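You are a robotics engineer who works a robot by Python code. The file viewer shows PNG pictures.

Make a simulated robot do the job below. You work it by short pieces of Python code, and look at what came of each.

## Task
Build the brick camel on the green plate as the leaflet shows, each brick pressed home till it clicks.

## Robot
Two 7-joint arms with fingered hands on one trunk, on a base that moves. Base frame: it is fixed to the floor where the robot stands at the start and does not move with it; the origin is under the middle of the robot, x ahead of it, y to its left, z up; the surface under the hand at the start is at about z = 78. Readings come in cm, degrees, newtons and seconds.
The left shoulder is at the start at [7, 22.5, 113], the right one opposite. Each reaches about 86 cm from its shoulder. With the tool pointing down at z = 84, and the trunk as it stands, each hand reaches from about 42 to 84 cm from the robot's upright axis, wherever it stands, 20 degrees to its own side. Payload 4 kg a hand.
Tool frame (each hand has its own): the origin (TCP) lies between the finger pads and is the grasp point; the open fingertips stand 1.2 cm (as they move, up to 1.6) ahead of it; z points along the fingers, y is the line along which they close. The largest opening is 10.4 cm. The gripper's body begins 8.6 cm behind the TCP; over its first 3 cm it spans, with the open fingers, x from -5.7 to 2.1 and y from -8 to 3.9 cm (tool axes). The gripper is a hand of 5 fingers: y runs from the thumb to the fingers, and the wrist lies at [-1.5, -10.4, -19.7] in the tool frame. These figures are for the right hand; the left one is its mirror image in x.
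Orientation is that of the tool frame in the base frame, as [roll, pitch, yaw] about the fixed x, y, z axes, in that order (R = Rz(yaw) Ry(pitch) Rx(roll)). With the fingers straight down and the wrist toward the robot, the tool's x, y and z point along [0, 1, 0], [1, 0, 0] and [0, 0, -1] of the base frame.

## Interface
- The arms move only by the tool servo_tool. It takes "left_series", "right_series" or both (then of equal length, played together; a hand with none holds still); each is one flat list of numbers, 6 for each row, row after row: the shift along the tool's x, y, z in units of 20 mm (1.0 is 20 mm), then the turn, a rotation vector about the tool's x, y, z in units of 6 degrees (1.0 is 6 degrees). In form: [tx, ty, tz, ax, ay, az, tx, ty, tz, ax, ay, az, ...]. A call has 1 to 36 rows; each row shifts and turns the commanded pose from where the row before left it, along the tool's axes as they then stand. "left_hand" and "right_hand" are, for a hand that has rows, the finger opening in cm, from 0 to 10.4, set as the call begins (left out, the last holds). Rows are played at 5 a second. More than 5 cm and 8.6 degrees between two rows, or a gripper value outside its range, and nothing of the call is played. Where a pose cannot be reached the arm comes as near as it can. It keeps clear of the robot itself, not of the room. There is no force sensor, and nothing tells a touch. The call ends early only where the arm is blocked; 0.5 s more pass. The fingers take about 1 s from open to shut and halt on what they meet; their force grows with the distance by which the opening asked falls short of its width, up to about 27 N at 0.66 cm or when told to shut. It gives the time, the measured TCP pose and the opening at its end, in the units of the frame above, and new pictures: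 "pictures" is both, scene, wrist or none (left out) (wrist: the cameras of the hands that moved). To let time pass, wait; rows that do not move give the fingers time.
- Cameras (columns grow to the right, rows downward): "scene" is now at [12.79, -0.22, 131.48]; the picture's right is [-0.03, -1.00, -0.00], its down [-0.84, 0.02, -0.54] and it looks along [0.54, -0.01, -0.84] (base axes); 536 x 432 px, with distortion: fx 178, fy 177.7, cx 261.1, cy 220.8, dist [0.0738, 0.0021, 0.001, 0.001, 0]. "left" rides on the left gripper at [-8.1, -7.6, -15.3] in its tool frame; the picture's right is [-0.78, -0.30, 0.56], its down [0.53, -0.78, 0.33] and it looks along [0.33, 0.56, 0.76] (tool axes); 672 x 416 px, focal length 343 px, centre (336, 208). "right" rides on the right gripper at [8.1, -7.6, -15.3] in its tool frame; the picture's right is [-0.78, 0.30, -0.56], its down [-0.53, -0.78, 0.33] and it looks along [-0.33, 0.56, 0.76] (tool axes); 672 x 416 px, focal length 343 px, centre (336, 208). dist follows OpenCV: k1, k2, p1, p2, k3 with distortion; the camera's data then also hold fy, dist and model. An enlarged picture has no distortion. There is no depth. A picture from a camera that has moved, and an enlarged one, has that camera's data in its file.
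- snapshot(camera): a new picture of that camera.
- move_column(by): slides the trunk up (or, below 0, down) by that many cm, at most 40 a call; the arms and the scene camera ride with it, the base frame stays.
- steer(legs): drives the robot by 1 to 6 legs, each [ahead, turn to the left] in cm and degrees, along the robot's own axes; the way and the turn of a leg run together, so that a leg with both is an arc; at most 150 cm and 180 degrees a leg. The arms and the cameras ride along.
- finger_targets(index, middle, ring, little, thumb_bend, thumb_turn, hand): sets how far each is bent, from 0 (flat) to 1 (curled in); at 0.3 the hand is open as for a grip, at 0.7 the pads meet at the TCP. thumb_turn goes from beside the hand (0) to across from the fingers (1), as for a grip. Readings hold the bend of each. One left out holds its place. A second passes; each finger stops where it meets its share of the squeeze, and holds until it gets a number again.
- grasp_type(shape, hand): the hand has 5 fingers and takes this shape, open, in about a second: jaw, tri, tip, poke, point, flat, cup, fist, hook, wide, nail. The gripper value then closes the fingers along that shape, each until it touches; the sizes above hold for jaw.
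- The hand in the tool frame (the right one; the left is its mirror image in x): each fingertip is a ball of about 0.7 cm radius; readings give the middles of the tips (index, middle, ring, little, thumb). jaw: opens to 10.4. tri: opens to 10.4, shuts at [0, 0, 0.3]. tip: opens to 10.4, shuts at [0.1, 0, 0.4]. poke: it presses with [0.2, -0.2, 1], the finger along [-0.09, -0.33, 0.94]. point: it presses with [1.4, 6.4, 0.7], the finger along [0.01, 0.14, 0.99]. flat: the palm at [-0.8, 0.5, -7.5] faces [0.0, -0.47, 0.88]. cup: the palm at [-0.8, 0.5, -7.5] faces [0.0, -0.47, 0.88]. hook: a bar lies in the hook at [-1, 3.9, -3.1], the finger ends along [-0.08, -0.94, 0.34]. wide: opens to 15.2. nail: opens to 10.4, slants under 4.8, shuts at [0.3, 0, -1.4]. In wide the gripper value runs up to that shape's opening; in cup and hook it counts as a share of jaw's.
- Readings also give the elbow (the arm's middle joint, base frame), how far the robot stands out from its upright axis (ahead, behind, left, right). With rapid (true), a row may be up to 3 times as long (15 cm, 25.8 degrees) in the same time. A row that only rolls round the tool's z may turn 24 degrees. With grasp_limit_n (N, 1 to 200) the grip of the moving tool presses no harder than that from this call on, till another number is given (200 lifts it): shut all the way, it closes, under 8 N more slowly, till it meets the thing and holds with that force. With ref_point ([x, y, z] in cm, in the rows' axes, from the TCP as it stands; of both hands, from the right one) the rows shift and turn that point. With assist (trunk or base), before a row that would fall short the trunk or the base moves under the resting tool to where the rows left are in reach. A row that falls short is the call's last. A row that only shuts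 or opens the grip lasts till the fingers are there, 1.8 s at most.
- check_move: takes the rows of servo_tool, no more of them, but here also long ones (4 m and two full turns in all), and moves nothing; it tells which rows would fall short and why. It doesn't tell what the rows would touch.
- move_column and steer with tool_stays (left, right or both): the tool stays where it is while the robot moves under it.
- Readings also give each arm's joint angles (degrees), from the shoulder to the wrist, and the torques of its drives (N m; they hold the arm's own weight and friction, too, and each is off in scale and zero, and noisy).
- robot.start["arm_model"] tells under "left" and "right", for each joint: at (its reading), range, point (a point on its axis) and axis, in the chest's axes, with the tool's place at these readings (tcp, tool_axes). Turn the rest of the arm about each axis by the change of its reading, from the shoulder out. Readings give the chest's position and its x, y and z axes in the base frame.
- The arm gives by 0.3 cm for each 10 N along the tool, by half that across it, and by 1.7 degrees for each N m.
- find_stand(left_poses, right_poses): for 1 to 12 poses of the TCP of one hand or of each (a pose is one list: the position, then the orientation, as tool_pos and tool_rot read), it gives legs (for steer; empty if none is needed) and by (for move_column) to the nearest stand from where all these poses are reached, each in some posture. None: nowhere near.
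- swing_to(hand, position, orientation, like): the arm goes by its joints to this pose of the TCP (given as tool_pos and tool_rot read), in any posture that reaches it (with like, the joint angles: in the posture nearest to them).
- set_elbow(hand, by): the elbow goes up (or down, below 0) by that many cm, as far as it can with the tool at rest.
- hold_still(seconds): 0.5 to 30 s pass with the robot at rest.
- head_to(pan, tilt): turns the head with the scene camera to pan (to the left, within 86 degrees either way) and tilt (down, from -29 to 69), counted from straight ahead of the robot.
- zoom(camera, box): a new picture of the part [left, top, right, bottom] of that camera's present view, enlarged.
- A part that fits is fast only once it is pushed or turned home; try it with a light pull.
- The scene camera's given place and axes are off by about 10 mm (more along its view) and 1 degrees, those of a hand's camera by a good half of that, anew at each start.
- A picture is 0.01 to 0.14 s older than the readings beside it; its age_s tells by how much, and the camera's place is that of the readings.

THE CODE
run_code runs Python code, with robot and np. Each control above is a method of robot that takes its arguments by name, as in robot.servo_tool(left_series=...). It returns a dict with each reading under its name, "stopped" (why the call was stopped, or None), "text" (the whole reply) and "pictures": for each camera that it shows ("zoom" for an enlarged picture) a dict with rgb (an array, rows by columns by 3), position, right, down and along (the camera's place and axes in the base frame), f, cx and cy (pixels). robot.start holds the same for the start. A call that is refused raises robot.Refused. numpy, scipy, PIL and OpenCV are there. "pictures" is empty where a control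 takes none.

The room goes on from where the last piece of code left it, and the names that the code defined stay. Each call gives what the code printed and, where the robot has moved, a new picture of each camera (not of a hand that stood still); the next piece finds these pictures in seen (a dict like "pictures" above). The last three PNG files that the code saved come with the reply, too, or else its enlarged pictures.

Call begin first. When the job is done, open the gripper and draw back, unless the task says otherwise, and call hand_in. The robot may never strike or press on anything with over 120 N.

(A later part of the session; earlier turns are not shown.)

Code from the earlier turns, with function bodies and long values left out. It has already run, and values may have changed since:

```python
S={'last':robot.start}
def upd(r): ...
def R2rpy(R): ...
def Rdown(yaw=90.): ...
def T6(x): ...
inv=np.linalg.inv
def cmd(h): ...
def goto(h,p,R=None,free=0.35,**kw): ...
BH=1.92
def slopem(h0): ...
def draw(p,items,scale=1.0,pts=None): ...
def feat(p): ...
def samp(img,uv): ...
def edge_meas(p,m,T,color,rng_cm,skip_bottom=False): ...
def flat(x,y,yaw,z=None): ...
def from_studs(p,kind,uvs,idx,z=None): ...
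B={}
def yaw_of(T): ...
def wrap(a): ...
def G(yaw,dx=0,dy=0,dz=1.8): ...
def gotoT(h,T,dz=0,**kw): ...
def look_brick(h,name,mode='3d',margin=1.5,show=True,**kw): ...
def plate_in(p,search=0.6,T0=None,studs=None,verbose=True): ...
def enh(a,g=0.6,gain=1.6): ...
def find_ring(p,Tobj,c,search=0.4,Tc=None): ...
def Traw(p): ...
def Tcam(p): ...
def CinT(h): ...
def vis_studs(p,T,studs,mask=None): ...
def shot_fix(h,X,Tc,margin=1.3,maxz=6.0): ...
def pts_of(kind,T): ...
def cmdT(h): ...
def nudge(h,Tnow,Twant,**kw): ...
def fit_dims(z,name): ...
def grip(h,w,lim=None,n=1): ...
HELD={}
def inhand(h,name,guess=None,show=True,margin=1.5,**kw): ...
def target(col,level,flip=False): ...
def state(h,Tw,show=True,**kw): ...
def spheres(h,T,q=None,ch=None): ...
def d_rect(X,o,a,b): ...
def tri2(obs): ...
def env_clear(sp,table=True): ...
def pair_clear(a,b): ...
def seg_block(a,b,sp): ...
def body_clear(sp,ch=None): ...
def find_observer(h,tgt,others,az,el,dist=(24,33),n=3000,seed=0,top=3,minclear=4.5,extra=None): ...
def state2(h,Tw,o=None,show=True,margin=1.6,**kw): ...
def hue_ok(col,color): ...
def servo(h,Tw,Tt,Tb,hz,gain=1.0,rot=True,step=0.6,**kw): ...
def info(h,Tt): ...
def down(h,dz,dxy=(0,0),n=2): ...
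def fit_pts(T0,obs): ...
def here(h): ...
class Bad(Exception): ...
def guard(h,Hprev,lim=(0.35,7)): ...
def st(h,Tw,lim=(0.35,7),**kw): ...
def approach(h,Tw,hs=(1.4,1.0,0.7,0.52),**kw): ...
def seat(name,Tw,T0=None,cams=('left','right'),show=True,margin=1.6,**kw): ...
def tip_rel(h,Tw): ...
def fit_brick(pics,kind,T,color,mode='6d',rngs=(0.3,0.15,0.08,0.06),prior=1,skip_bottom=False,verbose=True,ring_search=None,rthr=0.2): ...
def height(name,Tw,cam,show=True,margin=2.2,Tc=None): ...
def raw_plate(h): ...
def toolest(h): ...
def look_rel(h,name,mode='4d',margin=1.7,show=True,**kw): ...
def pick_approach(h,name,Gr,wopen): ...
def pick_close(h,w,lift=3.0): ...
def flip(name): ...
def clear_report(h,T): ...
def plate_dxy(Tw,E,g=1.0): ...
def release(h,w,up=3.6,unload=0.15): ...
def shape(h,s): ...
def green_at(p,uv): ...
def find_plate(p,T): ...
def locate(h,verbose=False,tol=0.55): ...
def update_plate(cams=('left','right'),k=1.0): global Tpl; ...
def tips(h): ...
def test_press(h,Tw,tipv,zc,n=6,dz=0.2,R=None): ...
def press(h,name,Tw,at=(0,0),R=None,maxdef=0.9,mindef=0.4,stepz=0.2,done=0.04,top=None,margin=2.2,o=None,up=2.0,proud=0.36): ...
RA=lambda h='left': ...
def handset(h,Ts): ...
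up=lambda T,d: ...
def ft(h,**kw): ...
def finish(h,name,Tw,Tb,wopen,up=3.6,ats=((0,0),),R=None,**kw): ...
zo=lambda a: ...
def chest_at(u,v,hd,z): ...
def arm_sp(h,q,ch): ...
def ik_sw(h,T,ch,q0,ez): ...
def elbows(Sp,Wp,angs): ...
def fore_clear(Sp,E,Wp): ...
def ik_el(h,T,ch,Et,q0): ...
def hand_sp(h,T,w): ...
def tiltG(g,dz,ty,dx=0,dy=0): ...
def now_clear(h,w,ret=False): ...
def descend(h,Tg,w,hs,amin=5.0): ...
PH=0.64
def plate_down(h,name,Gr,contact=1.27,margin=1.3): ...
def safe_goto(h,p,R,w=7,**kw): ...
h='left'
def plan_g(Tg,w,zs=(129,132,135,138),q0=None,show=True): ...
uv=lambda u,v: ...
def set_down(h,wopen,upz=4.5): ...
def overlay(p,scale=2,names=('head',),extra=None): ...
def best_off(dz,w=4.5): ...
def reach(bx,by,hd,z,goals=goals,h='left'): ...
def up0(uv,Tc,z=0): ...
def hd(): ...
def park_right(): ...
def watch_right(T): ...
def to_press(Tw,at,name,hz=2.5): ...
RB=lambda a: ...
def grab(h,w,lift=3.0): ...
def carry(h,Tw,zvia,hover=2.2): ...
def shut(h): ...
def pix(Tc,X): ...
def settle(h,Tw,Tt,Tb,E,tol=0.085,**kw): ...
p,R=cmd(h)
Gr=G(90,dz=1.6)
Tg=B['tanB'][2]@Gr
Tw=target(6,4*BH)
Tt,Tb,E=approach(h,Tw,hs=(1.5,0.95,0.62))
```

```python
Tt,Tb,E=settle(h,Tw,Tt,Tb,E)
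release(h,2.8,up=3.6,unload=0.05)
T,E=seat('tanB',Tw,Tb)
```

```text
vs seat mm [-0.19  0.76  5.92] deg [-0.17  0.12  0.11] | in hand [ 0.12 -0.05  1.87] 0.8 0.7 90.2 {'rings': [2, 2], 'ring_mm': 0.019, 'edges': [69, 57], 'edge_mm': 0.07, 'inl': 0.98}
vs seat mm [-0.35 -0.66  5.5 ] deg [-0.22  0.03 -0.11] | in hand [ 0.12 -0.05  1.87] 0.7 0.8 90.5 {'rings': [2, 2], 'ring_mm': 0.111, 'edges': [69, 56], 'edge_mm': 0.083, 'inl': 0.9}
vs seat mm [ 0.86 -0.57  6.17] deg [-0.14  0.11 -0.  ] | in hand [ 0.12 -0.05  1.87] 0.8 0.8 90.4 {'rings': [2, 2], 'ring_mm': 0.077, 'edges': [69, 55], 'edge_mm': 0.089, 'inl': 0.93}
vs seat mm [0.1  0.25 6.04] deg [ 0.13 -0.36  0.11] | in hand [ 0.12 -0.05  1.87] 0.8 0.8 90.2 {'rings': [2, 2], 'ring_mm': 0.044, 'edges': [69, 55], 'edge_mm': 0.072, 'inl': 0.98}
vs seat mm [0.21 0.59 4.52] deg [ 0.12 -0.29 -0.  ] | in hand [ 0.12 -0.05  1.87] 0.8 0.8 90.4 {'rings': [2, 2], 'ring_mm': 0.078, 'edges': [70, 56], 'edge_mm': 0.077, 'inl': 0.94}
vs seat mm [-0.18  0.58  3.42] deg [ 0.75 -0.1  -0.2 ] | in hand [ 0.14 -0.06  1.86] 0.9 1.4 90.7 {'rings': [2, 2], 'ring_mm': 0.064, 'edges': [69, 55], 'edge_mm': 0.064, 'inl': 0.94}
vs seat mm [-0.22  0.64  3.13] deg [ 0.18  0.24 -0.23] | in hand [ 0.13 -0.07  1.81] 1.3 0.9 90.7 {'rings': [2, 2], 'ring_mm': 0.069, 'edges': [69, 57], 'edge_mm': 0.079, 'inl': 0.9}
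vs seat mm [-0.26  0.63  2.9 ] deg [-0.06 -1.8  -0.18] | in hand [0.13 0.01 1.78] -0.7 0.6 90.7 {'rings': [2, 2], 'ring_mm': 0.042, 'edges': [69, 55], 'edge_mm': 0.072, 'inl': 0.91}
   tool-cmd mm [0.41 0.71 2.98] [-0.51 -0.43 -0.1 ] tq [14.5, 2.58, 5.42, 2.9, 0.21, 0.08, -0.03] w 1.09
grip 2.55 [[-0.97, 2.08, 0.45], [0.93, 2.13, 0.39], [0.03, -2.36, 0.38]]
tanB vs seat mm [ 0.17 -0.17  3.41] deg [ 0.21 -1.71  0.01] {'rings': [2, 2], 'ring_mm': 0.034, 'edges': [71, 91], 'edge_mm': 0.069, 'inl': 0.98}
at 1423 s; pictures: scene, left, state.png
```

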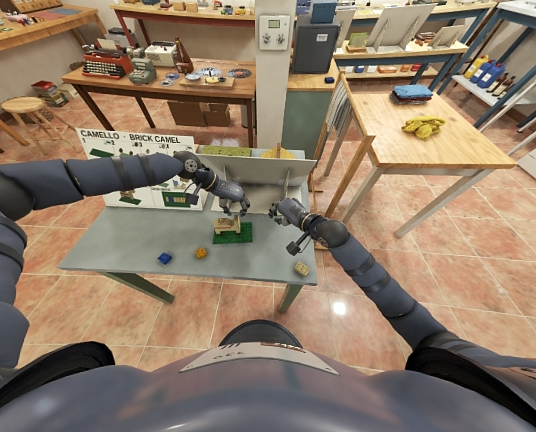

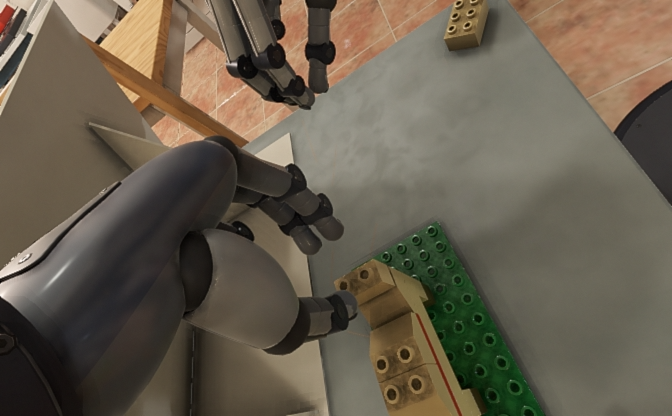

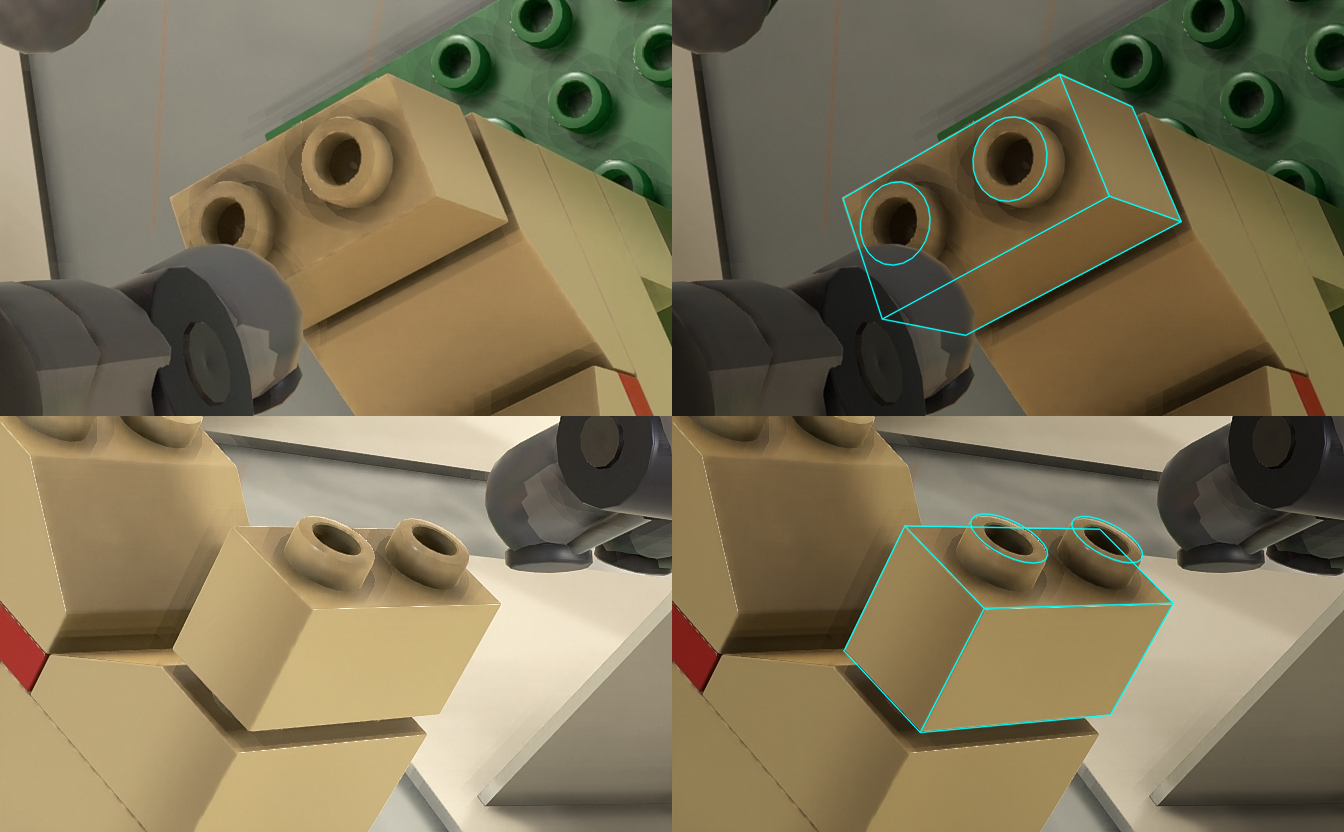

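```python
shut(h)
E=press(h,'tanB',Tw,at=(-0.05,0),R=RB(0),maxdef=0.9,mindef=0.6,done=0.05)
T,E=seat('tanB',Tw,Tw@T6([0,0,E[2],E[3],E[4],0]))
```

```text
grip 1.43 [[-0.97, 1.44, 0.45], [0.97, 1.4, 0.37], [-0.02, -1.48, 0.31]]
grip 0.0 [[-0.77, 0.23, 0.39], [0.95, 0.13, 0.34], [0.0, -0.41, 0.21]]
tip [-0.09  0.03  2.77] give 1.3 dtq -0.3   tanB proud mm 3.32 tilt [ 0.17 -1.26] {'rings': [0], 'ring_mm': None, 'edges': [81], 'edge_mm': 0.056, 'inl': 0.98}
tip [-0.12 -0.    2.67] give 2.3 dtq -2.0   tanB proud mm 2.68 tilt [ 1.05 -2.25] {'rings': [0], 'ring_mm': None, 'edges': [81], 'edge_mm': 0.054, 'inl': 0.98}
tip [-0.02  0.01  2.5 ] give 2.6 dtq -2.4   tanB proud mm 1.02 tilt [ 0.75 -0.1 ] {'rings': [0], 'ring_mm': None, 'edges': [82], 'edge_mm': 0.059, 'inl': 0.96}
tip [0.05 0.03 2.39] give 3.5 dtq -3.8   tanB proud mm 0.36 tilt [0.4 0.8] {'rings': [0], 'ring_mm': None, 'edges': [79], 'edge_mm': 0.069, 'inl': 0.99}
tip [0.05 0.02 2.38] give 5.4 dtq -4.2   tanB proud mm 0.33 tilt [0.26 0.7 ] {'rings': [0], 'ring_mm': None, 'edges': [79], 'edge_mm': 0.068, 'inl': 0.99}
tip [0.12 0.04 2.36] give 7.1 dtq -6.1   tanB proud mm 0.29 tilt [-0.03  1.02] {'rings': [0], 'ring_mm': None, 'edges': [80], 'edge_mm': 0.051, 'inl': 0.97}
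tanB vs seat mm [0.12 0.03 0.16] deg [ 0.32  0.11 -0.1 ] {'rings': [2, 2], 'ring_mm': 0.038, 'edges': [83, 90], 'edge_mm': 0.063, 'inl': 0.98}
at 1441 s; pictures: scene, left, state.png
```

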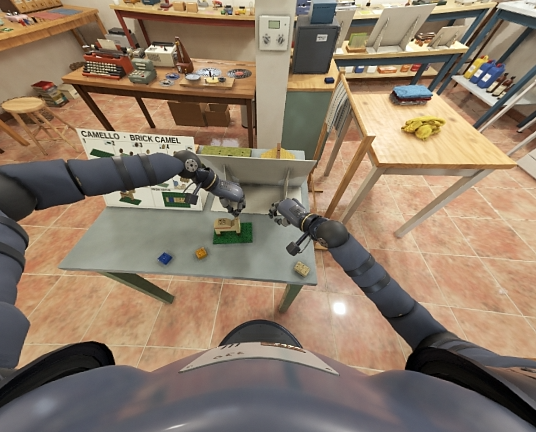

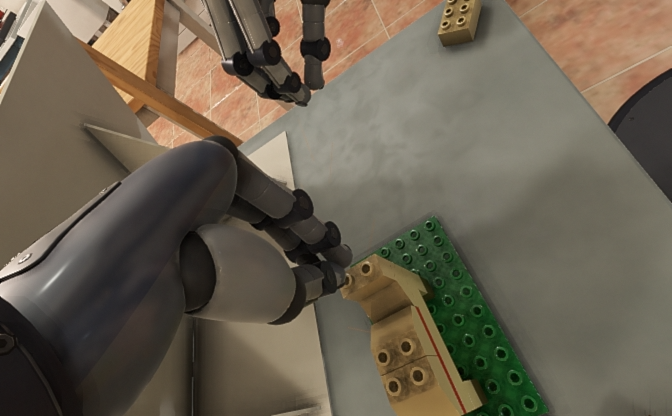

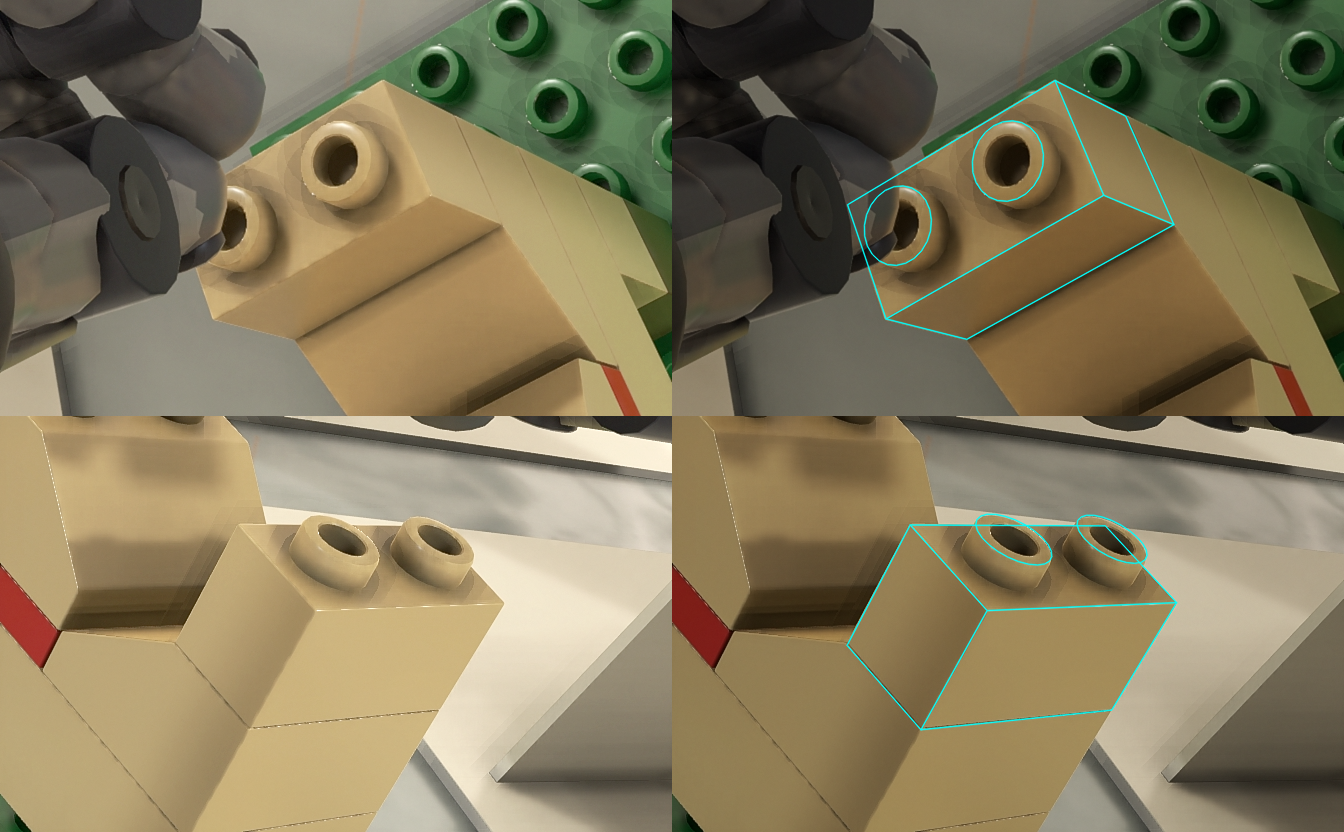

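```python
update_plate(k=0.5)
p,R=cmd(h); safe_goto(h,[p[0]-2,p[1]+5,97],R,w=0.5,step=2.5)
grip(h,4.6,200,n=4)
Gr=G(180,dz=1.55); Tg=B['blue'][2]@Gr; clear_report(h,Tg)
safe_goto(h,Tg[:3,3]+[0,0,14],Tg[:3,:3],w=4.6,step=3)
pick_approach(h,'blue',Gr,4.6)
grab(h,2.75)
Tw=target(2.5,4*BH+PH); clear_report(h,Tw@inv(HELD[h][1]))
carry(h,Tw,94.5,2.4)
update_plate(k=0.5); Tw=target(2.5,4*BH+PH)
Tt,Tb,E=st(h,Tw)
```

```text
plate [ 36.856 -12.728  79.048] -96.93 spread [0.037 0.05  0.005] moved [-0.044 -0.04 ] -0.25
   z 97.1 q [86, 52, -97, 102, 112, -52, -47] elbow [ 21.  26. 122.] arm {} hand {}
grip 4.55 [[-0.87, 3.03, 0.38], [0.78, 2.97, 0.4], [-0.03, -3.05, 0.28]]
ik 0.01 [ 47.  82. -92. 110.  47. -15.  23.] {'s2face': 30.2, 's2back': 21.8, 's1face': 19.0, 'roofL': 57.8, 'roofR': 62.9, 'ridge': 62.4, 'gbase': 47.6, 'ridge2': 62.6, 'table': 0.1} other 33.9
   z 93.7 q [86, 96, -107, 126, 76, -36, 2] elbow [ -1.  39. 123.] arm {} hand {}
blue [29.924 13.069 77.877] -129.5 {'rings': [4], 'ring_mm': 0.064, 'edges': [99], 'edge_mm': 0.044, 'inl': 0.89}
blue [29.907 13.152 77.853] -129.2 {'rings': [4], 'ring_mm': 0.069, 'edges': [110], 'edge_mm': 0.077, 'inl': 0.98}
   off mm [-1.7 -0.9 12.2]
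blue [29.988 13.077 77.991] -129.2 {'rings': [4], 'ring_mm': 0.145, 'edges': [117], 'edge_mm': 0.072, 'inl': 0.99}
   off (tool) mm [1.6 0.1 0.4] [-0. -0. -0.]
blue [30.039 13.096 77.974] -129.2 {'rings': [4], 'ring_mm': 0.132, 'edges': [115], 'edge_mm': 0.063, 'inl': 1.0}
   off (tool) mm [0.6 0.6 0.6] [ 0. -0. -0.]
grip 2.95 [[-0.88, 2.13, 0.41], [0.83, 2.13, 0.2], [-0.06, -2.19, 0.31]]
in hand [-0.072 -0.001  1.46 ] tilt about x,y: 0.15 -1.14 yaw -179.39 {'rings': [4], 'ring_mm': 0.09, 'edges': [83], 'edge_mm': 0.053, 'inl': 0.99}
in hand [-0.079  0.004  1.431] tilt about x,y: 0.79 -0.79 yaw 179.26 {'rings': [4], 'ring_mm': 0.099, 'edges': [83], 'edge_mm': 0.041, 'inl': 1.0}
ik 0.00 [ 70.  45. -97. 115.  30. -73.  87.] {'s2face': 13.5, 's2back': 8.8, 's1face': 15.9, 'roofL': 40.9, 'roofR': 42.8, 'ridge': 42.1, 'gbase': 37.6, 'ridge2': 42.2, 'table': 9.0} other 7.7
   z 94.6 q [81, 97, -101, 126, 77, -37, 4] elbow [ -1.  39. 123.] arm {} hand {}
   z 94.5 q [80, 46, -95, 120, 39, -78, 85] elbow [ 23.  24. 119.] arm {} hand {}
in hand [-0.025 -0.008  1.527] tilt about x,y: 0.06 0.16 yaw 179.90 {'rings': [4], 'ring_mm': 0.039, 'edges': [91], 'edge_mm': 0.055, 'inl': 0.96}
   z 91.0 q [76, 46, -98, 118, 35, -74, 87] elbow [ 22.  24. 117.] arm {} hand {}
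plate [ 36.871 -12.725  78.976] -96.91 spread [0.03  0.052 0.074] moved [-0.007 -0.017] -0.11
vs seat mm [-1.54 -1.34 24.86] deg [ 0.36  0.05 -0.75] | in hand [-0.06 -0.07  1.52] -0.0 -0.2 -179.2 {'rings': [4, 4], 'ring_mm': 0.174, 'edges': [90, 83], 'edge_mm': 0.089, 'inl': 0.9}
at 1467 s; pictures: scene, left, look.png, inhand.png, state.png
```

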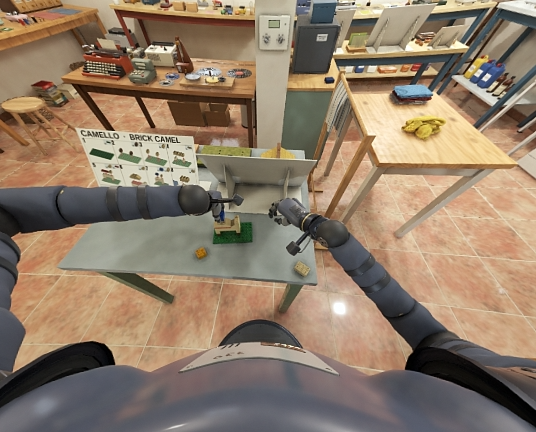

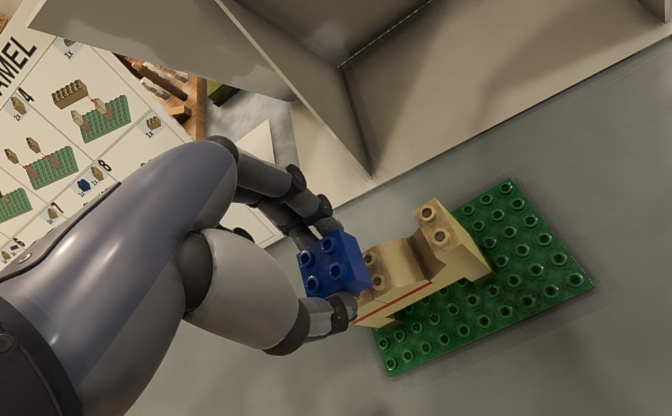

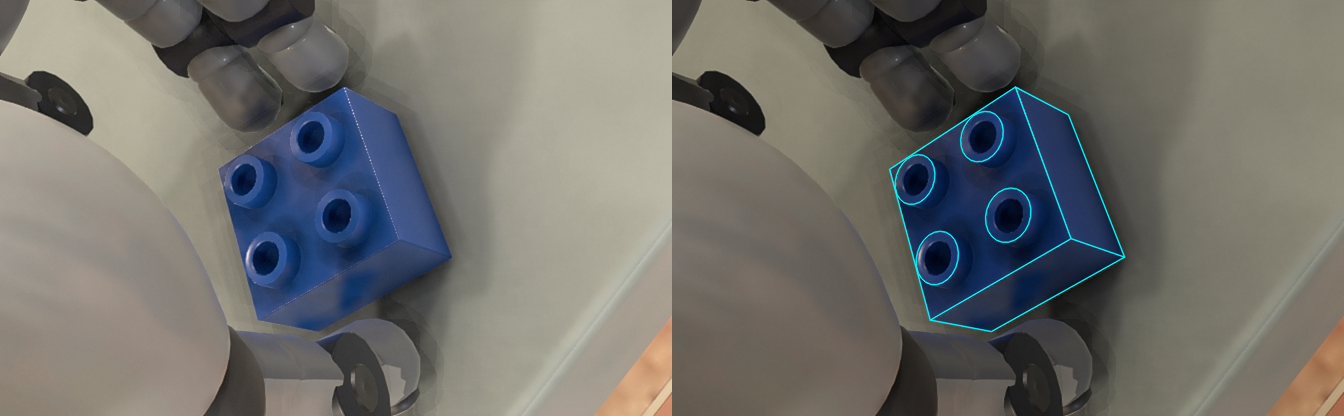

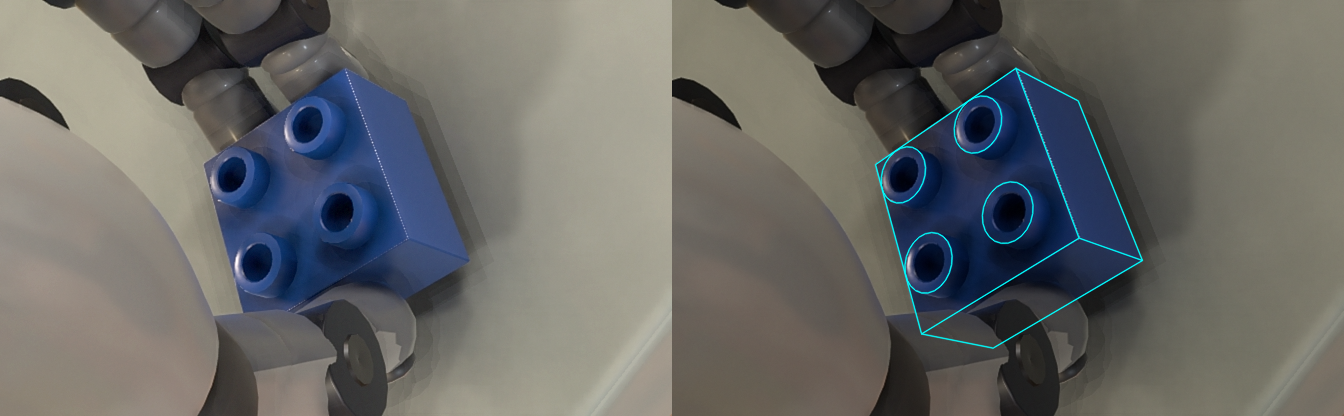

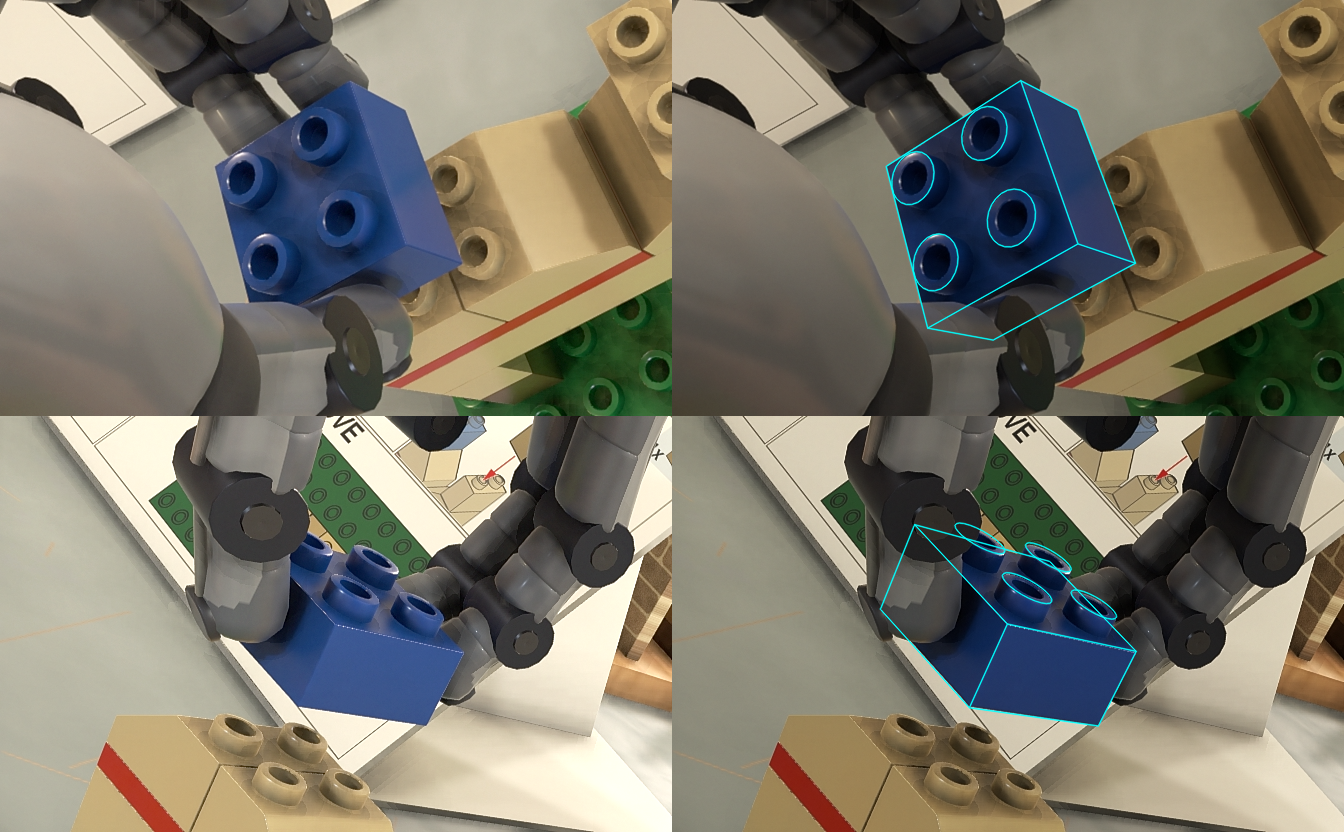

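```python
Tt,Tb,E=approach(h,Tw,hs=(1.4,0.9,0.6))
Tt,Tb,E=settle(h,Tw,Tt,Tb,E)
release(h,4.4,up=3.9,unload=0.08)
T,E=seat('blue',Tw,Tb)
```

```text
vs seat mm [-1.54 -1.33 24.84] deg [ 0.32 -0.03 -0.82] | in hand [-0.06 -0.07  1.52] 0.0 -0.3 -179.1 {'rings': [4, 4], 'ring_mm': 0.183, 'edges': [90, 82], 'edge_mm': 0.096, 'inl': 0.92}
vs seat mm [-0.05 -0.8  13.83] deg [-0.78 -0.49  0.98] | in hand [-0.08 -0.08  1.46] 1.1 -0.7 -180.0 {'rings': [4, 4], 'ring_mm': 0.171, 'edges': [85, 79], 'edge_mm': 0.099, 'inl': 0.88}
vs seat mm [0.73 0.51 9.08] deg [ 0.32  1.19 -0.39] | in hand [-0.04 -0.05  1.46] 0.5 0.4 -179.6 {'rings': [4, 4], 'ring_mm': 0.177, 'edges': [79, 77], 'edge_mm': 0.082, 'inl': 0.96}
vs seat mm [-0.22 -0.2   6.2 ] deg [0.09 1.22 0.15] | in hand [-0.07 -0.05  1.44] 0.6 0.5 179.9 {'rings': [4, 4], 'ring_mm': 0.09, 'edges': [78, 74], 'edge_mm': 0.09, 'inl': 0.89}
vs seat mm [ 0.37 -0.12  3.88] deg [ 0.12  0.47 -0.02] | in hand [-0.1  -0.07  1.46] 0.6 -0.2 -179.9 {'rings': [4, 4], 'ring_mm': 0.128, 'edges': [79, 76], 'edge_mm': 0.093, 'inl': 0.9}
vs seat mm [ 0.32 -0.08  3.74] deg [-0.1  -0.04  0.05] | in hand [-0.1  -0.1   1.36] 0.8 -0.7 -179.8 {'rings': [4, 4], 'ring_mm': 0.158, 'edges': [80, 77], 'edge_mm': 0.091, 'inl': 0.92}
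   tool-cmd mm [-1.12  0.75 -0.09] [-0.22  0.26 -0.38] tq [11.9, 2.33, 4.93, 3.93, -0.6, -0.17, -0.08] w 2.62
grip 4.32 [[-0.91, 2.87, 0.46], [0.74, 2.9, 0.4], [0.02, -2.94, 0.41]]
blue vs seat mm [ 0.48 -0.27  3.87] deg [ 0.1   0.16 -0.11] {'rings': [4, 4], 'ring_mm': 0.079, 'edges': [88, 100], 'edge_mm': 0.094, 'inl': 0.89}
at 1480 s; pictures: scene, left, state.png
```

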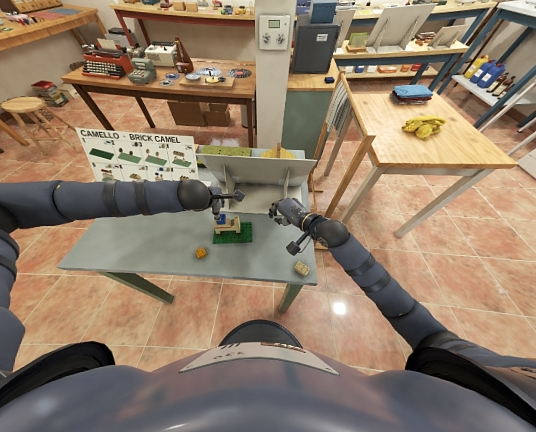

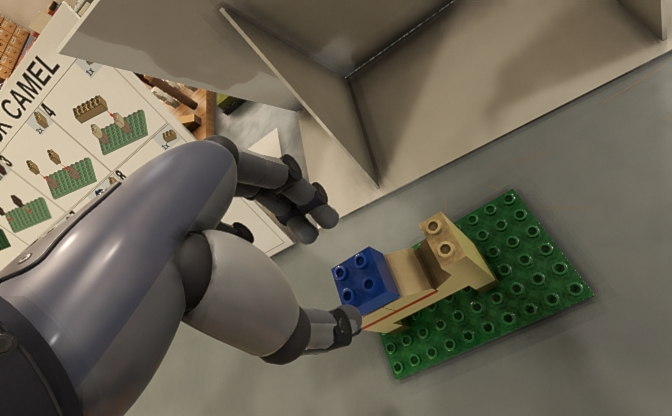

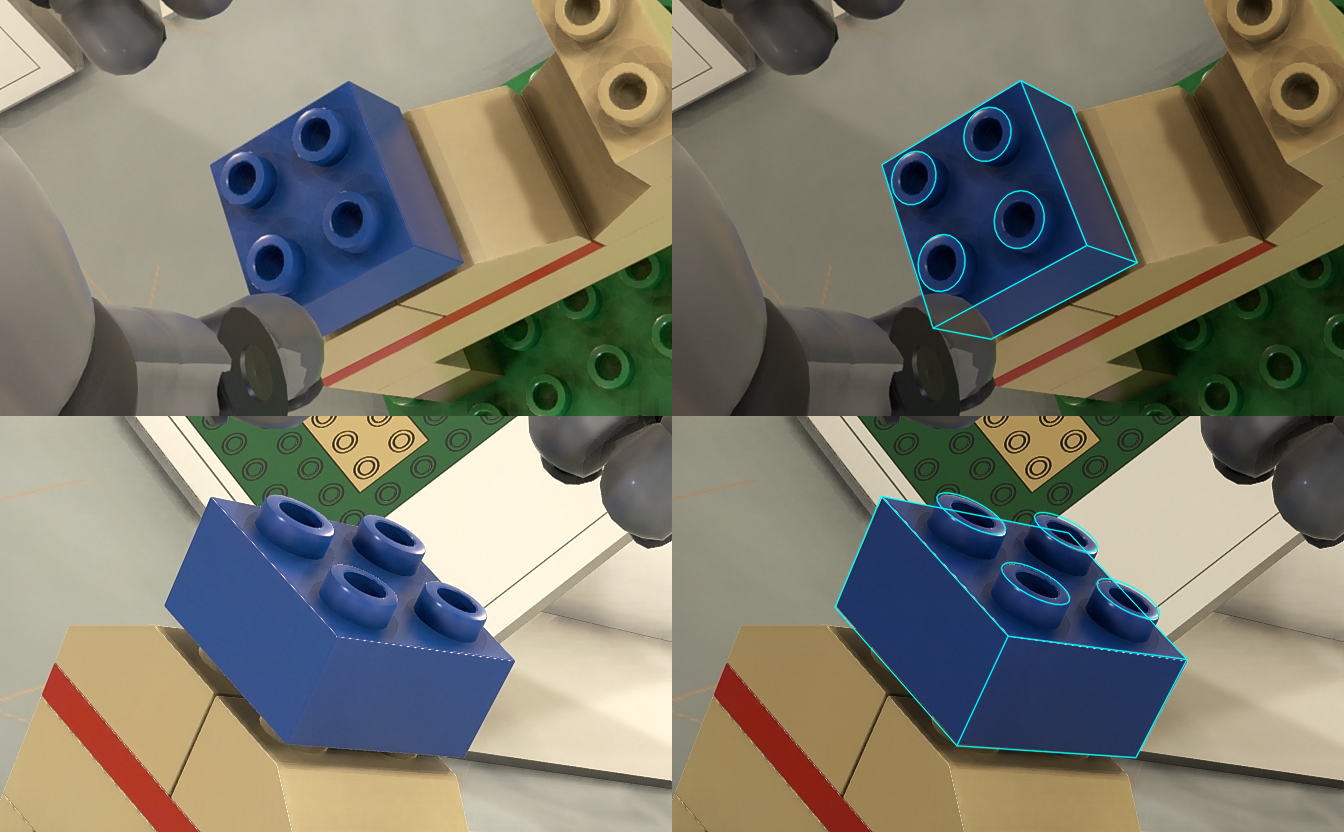

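```python
shut(h)
to_press(Tw,(-0.1,0),'blue',hz=1.5)
E=press(h,'blue',Tw,at=(-0.1,0),R=RB(1),maxdef=1.1,mindef=0.6,done=0.05,proud=0.3)
T,E=seat('blue',Tw,Tw@T6([0,0,E[2],E[3],E[4],0]))
```

```text
grip 1.29 [[-0.78, 1.43, 0.37], [0.93, 1.5, 0.39], [0.08, -1.44, 0.33]]
grip 0.0 [[-0.89, 0.46, 0.39], [0.89, 0.61, 0.23], [-0.02, -0.27, 0.17]]
ik 0.00 [ 58.  45. -63.  91.  98. -70. -49.] {'s2face': 9.6, 's2back': 8.1, 's1face': 18.1, 'roofL': 41.3, 'roofR': 42.1, 'ridge': 41.0, 'gbase': 38.4, 'ridge2': 41.0, 'table': 12.9} other 12.7
   z 92.5 q [80, 48, -96, 91, 115, -54, -55] elbow [ 22.  24. 119.] arm {} hand {}
tip [-0.15  0.04  2.69] give 0.6 dtq -0.5   blue proud mm 3.67 tilt [-0.78  0.8 ] {'rings': [3], 'ring_mm': 0.123, 'edges': [88], 'edge_mm': 0.076, 'inl': 0.89}
tip [-0.16  0.01  2.67] give 2.4 dtq -1.7   blue proud mm 3.47 tilt [-0.62  0.35] {'rings': [1], 'ring_mm': 0.148, 'edges': [89], 'edge_mm': 0.078, 'inl': 0.9}
tip [-0.18 -0.01  2.61] give 3.9 dtq -3.1   blue proud mm 3.20 tilt [-0.82 -0.15] {'rings': [1], 'ring_mm': 0.292, 'edges': [86], 'edge_mm': 0.079, 'inl': 0.88}
tip [-0.2   0.11  2.51] give 4.8 dtq -3.7   blue proud mm 2.44 tilt [-4.04 -0.9 ] {'rings': [1], 'ring_mm': 0.235, 'edges': [96], 'edge_mm': 0.097, 'inl': 0.88}
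tip [-0.2   0.13  2.4 ] give 5.7 dtq -3.7   blue proud mm 1.34 tilt [-4.  -0.9] {'rings': [1], 'ring_mm': 0.24, 'edges': [92], 'edge_mm': 0.075, 'inl': 0.89}
tip [-0.2   0.07  2.33] give 7.1 dtq -5.1   blue proud mm 0.78 tilt [-2.5   0.27] {'rings': [1], 'ring_mm': 0.317, 'edges': [97], 'edge_mm': 0.088, 'inl': 0.88}
tip [-0.21  0.02  2.3 ] give 8.7 dtq -5.8   blue proud mm 0.24 tilt [-1.22  0.02] {'rings': [1], 'ring_mm': 0.408, 'edges': [92], 'edge_mm': 0.121, 'inl': 0.95}
tip [-0.17 -0.    2.28] give 10.6 dtq -6.8   blue proud mm 0.26 tilt [-0.68  0.49] {'rings': [2], 'ring_mm': 0.398, 'edges': [88], 'edge_mm': 0.097, 'inl': 0.92}
blue vs seat mm [-0.19  0.62  0.06] deg [-0.18  0.08 -0.23] {'rings': [3, 4], 'ring_mm': 0.127, 'edges': [85, 101], 'edge_mm': 0.088, 'inl': 0.86}
at 1506 s; pictures: scene, left, state.png
```

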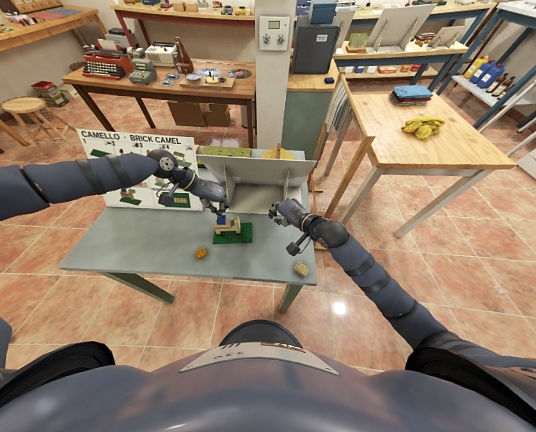

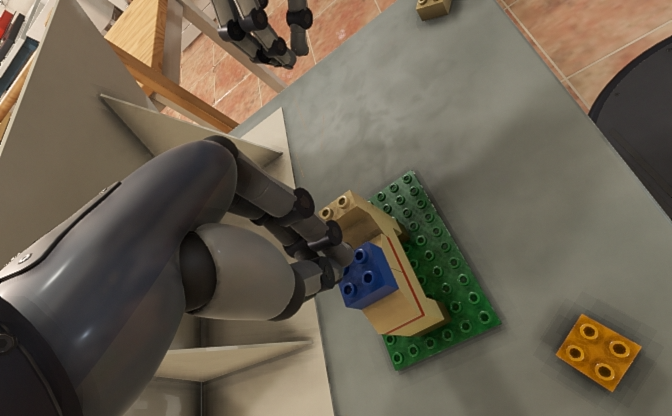

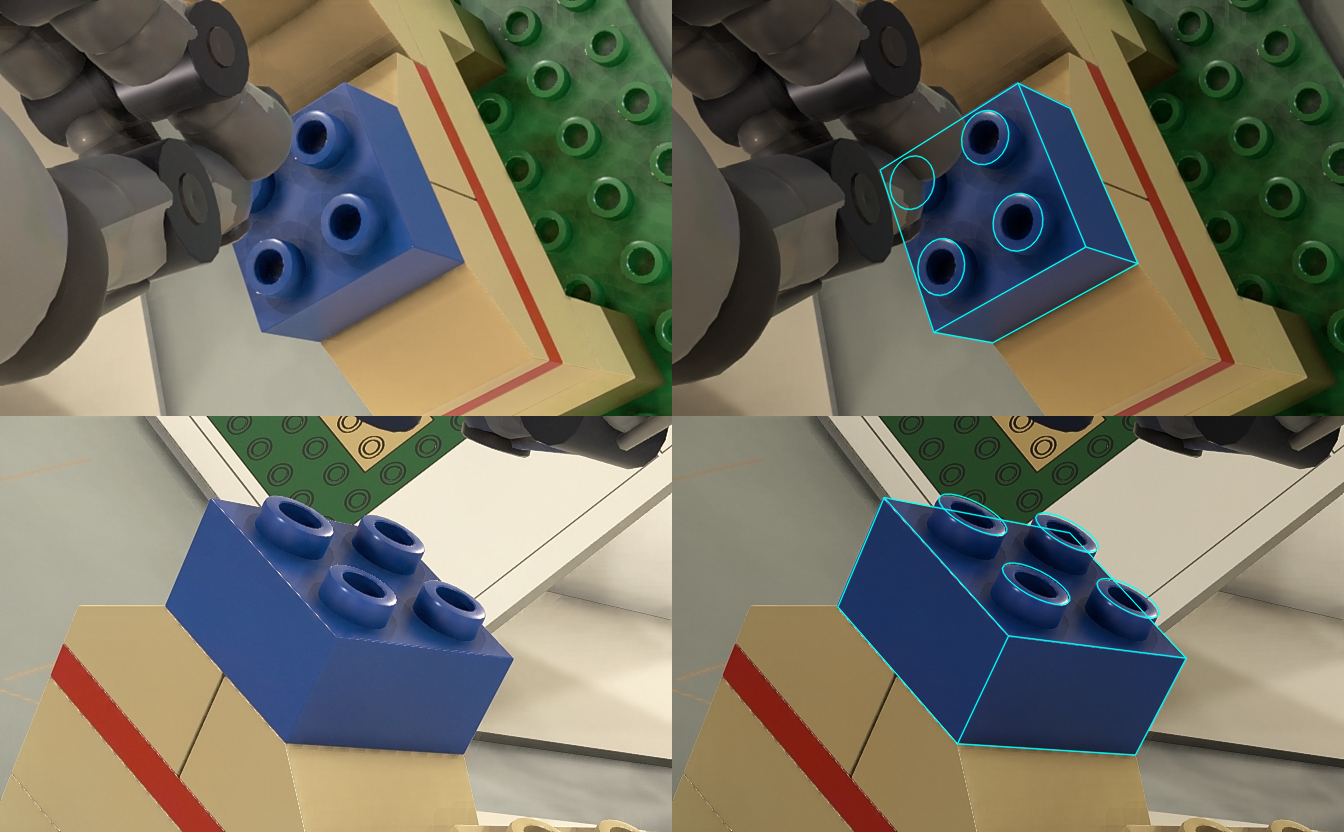

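```python
E=press(h,'blue',Tw,at=(-0.1,-0.1),R=RB(6),maxdef=0.9,mindef=0.65,done=0.05,proud=-0.03)
T,E=seat('blue',Tw,Tw)
update_plate(k=0.5)
p,R=cmd(h); safe_goto(h,[p[0]-3,p[1],97],R,w=0.5,step=2.5)
park_right()
grip(h,4.5,200,n=4)
Gr=G(180,dx=-1.1,dz=1.45); Tg=B['head'][2]@Gr
clear_report(h,Tg)
safe_goto(h,Tg[:3,3]+[0,0,15],Tg[:3,:3],w=4.5,step=3)
pick_approach(h,'head',Gr,4.5)
```

```text
tip [-0.1  -0.19  2.42] give 1.0 dtq -0.6   blue proud mm 0.33 tilt [-0.81  0.39] {'rings': [2], 'ring_mm': 0.178, 'edges': [91], 'edge_mm': 0.122, 'inl': 0.88}
tip [-0.12 -0.18  2.4 ] give 2.8 dtq -1.9   blue proud mm 0.30 tilt [-0.93  0.36] {'rings': [2], 'ring_mm': 0.238, 'edges': [88], 'edge_mm': 0.123, 'inl': 0.89}
tip [-0.17 -0.18  2.38] give 4.7 dtq -3.3   blue proud mm 0.33 tilt [-0.85  0.42] {'rings': [2], 'ring_mm': 0.512, 'edges': [89], 'edge_mm': 0.118, 'inl': 0.83}
tip [-0.17 -0.16  2.38] give 6.7 dtq -4.3   blue proud mm 0.31 tilt [-0.87  0.53] {'rings': [2], 'ring_mm': 0.241, 'edges': [88], 'edge_mm': 0.124, 'inl': 0.85}
blue vs seat mm [-0.15  0.56  0.08] deg [-0.32 -0.04 -0.29] {'rings': [3, 4], 'ring_mm': 0.095, 'edges': [87, 100], 'edge_mm': 0.087, 'inl': 0.87}
plate [ 36.976 -12.794  78.946] -97.29 spread [0.029 0.026 0.087] moved [ 0.101 -0.077] -0.43
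   z 97.1 q [89, 56, -101, 109, 106, -46, -44] elbow [ 20.  28. 123.] arm {} hand {}
grip 4.13 [[-0.94, 2.88, 0.32], [0.89, 2.92, 0.44], [-0.05, -3.0, 0.27]]
ik 0.00 [ 40.   7. -88. 100.  10. -73.  58.] {'s2face': 27.9, 's2back': 19.1, 's1face': 34.4, 'roofL': 48.6, 'roofR': 48.2, 'ridge': 48.1, 'gbase': 52.9, 'ridge2': 48.4, 'table': 0.0} other 18.2
   z 94.4 q [75, 4, -96, 115, 37, -81, 78] elbow [ 27.   1. 115.] arm {} hand {}
head [ 16.631 -36.075  77.993] -137.6 {'rings': [6], 'ring_mm': 0.08, 'edges': [126], 'edge_mm': 0.078, 'inl': 0.94}
head [ 16.64  -36.064  77.966] -137.6 {'rings': [6], 'ring_mm': 0.033, 'edges': [132], 'edge_mm': 0.076, 'inl': 0.93}
   off mm [ 0.3  0.7 13.7]
head [ 16.698 -36.14   78.032] -137.5 {'rings': [6], 'ring_mm': 0.094, 'edges': [133], 'edge_mm': 0.068, 'inl': 0.96}
   off (tool) mm [-0.3 -1.3  1.1] [-0.   0.   0.4]
head [ 16.67  -36.112  77.992] -137.4 {'rings': [6], 'ring_mm': 0.054, 'edges': [134], 'edge_mm': 0.081, 'inl': 0.96}
   off (tool) mm [ 0.4  0.7 -0.8] [ 0.3 -0.2 -0.1]
at 1535 s; pictures: scene, right, left, state.png, look.png
```

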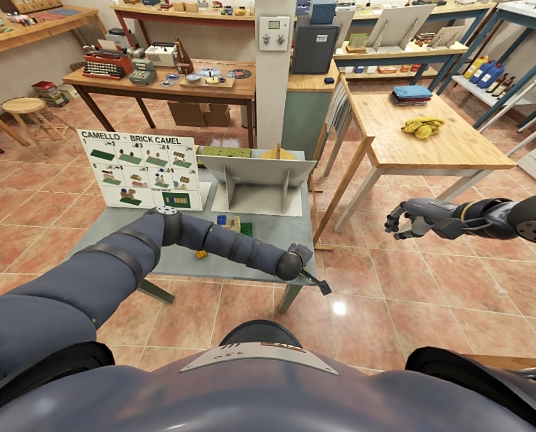

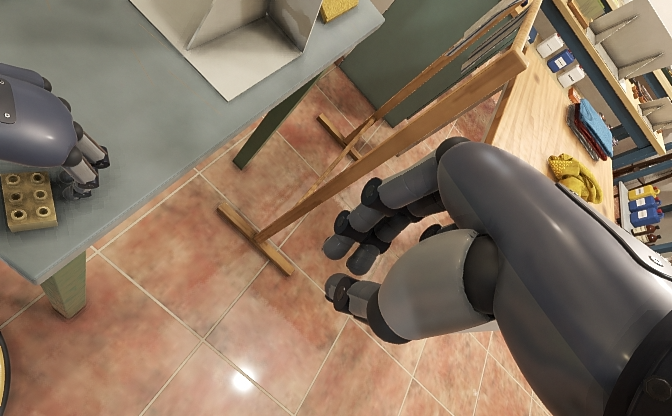

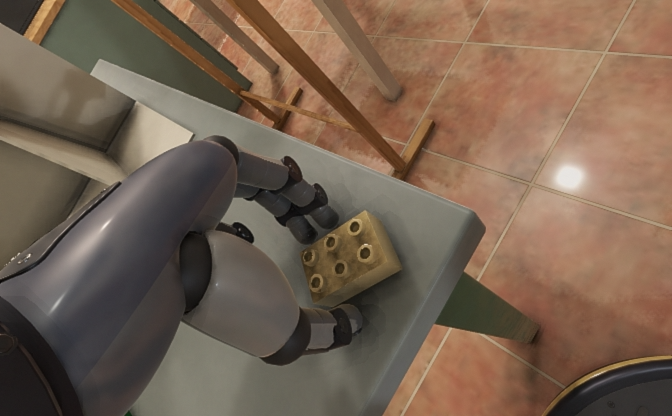

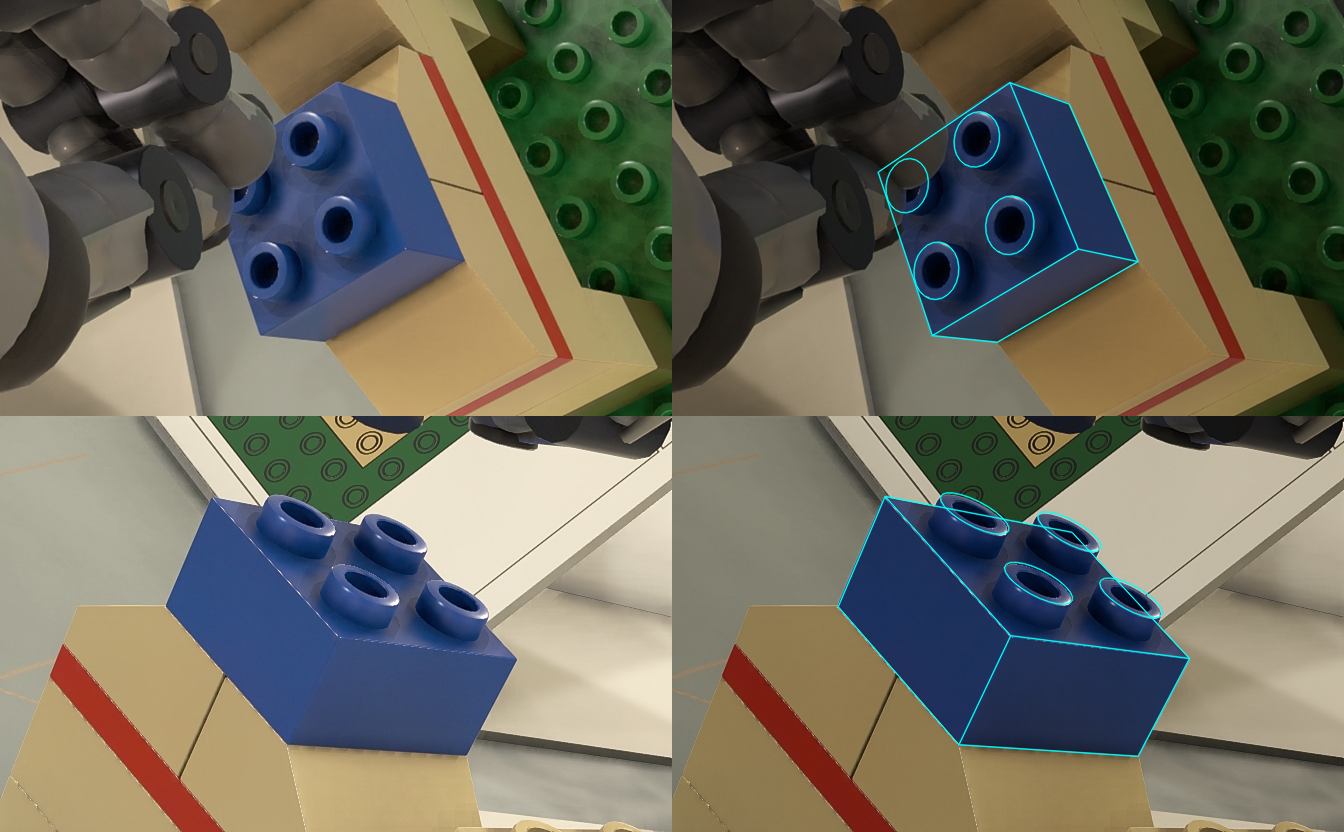

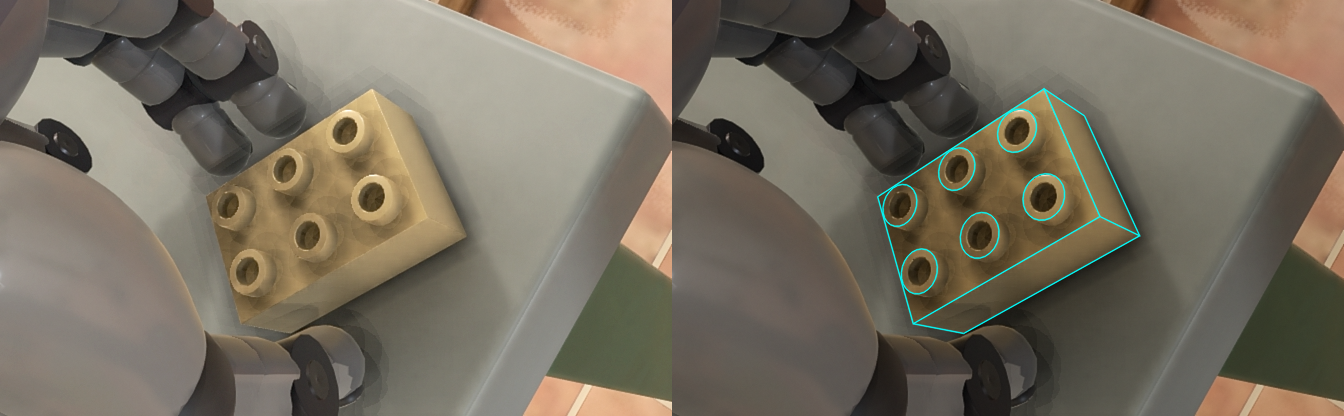

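```python
grab(h,2.65,lift=1.0)
upd(robot.hold_still(seconds=1.0)); inhand(h,'head',show=False)
p,R=cmd(h); goto(h,[22,-27,p[2]],Rdown(65),step=2.0,quiet=True); upd(robot.hold_still(seconds=1.0)); inhand(h,'head',show=False)
upd(robot.hold_still(seconds=3.0)); inhand(h,'head'); print(S['last'][h+'_gripper_width'],S['last'][h+'_joint torques'])
```

```text
grip 2.92 [[-0.94, 2.24, 0.43], [0.98, 2.19, 0.35], [0.0, -2.11, 0.26]]
in hand [-1.152  0.082  1.454] tilt about x,y: 0.18 0.48 yaw -179.79 {'rings': [6], 'ring_mm': 0.047, 'edges': [119], 'edge_mm': 0.06, 'inl': 0.97}
in hand [-1.175  0.113  1.419] tilt about x,y: 0.26 0.16 yaw 179.84 {'rings': [6], 'ring_mm': 0.059, 'edges': [116], 'edge_mm': 0.05, 'inl': 0.93}
in hand [-1.167  0.083  1.48 ] tilt about x,y: -0.11 0.49 yaw -179.95 {'rings': [6], 'ring_mm': 0.05, 'edges': [117], 'edge_mm': 0.05, 'inl': 0.89}
in hand [-1.139  0.075  1.475] tilt about x,y: 0.06 1.35 yaw -179.88 {'rings': [6], 'ring_mm': 0.045, 'edges': [121], 'edge_mm': 0.035, 'inl': 0.91}
in hand [-1.179  0.121  1.481] tilt about x,y: -0.03 1.14 yaw 178.27 {'rings': [6], 'ring_mm': 0.057, 'edges': [121], 'edge_mm': 0.044, 'inl': 0.88}
2.85 [11.82, -0.5, 4.83, 5.73, -0.75, -0.18, -0.05]
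at 1546 s; pictures: scene, left, inhand.png
```

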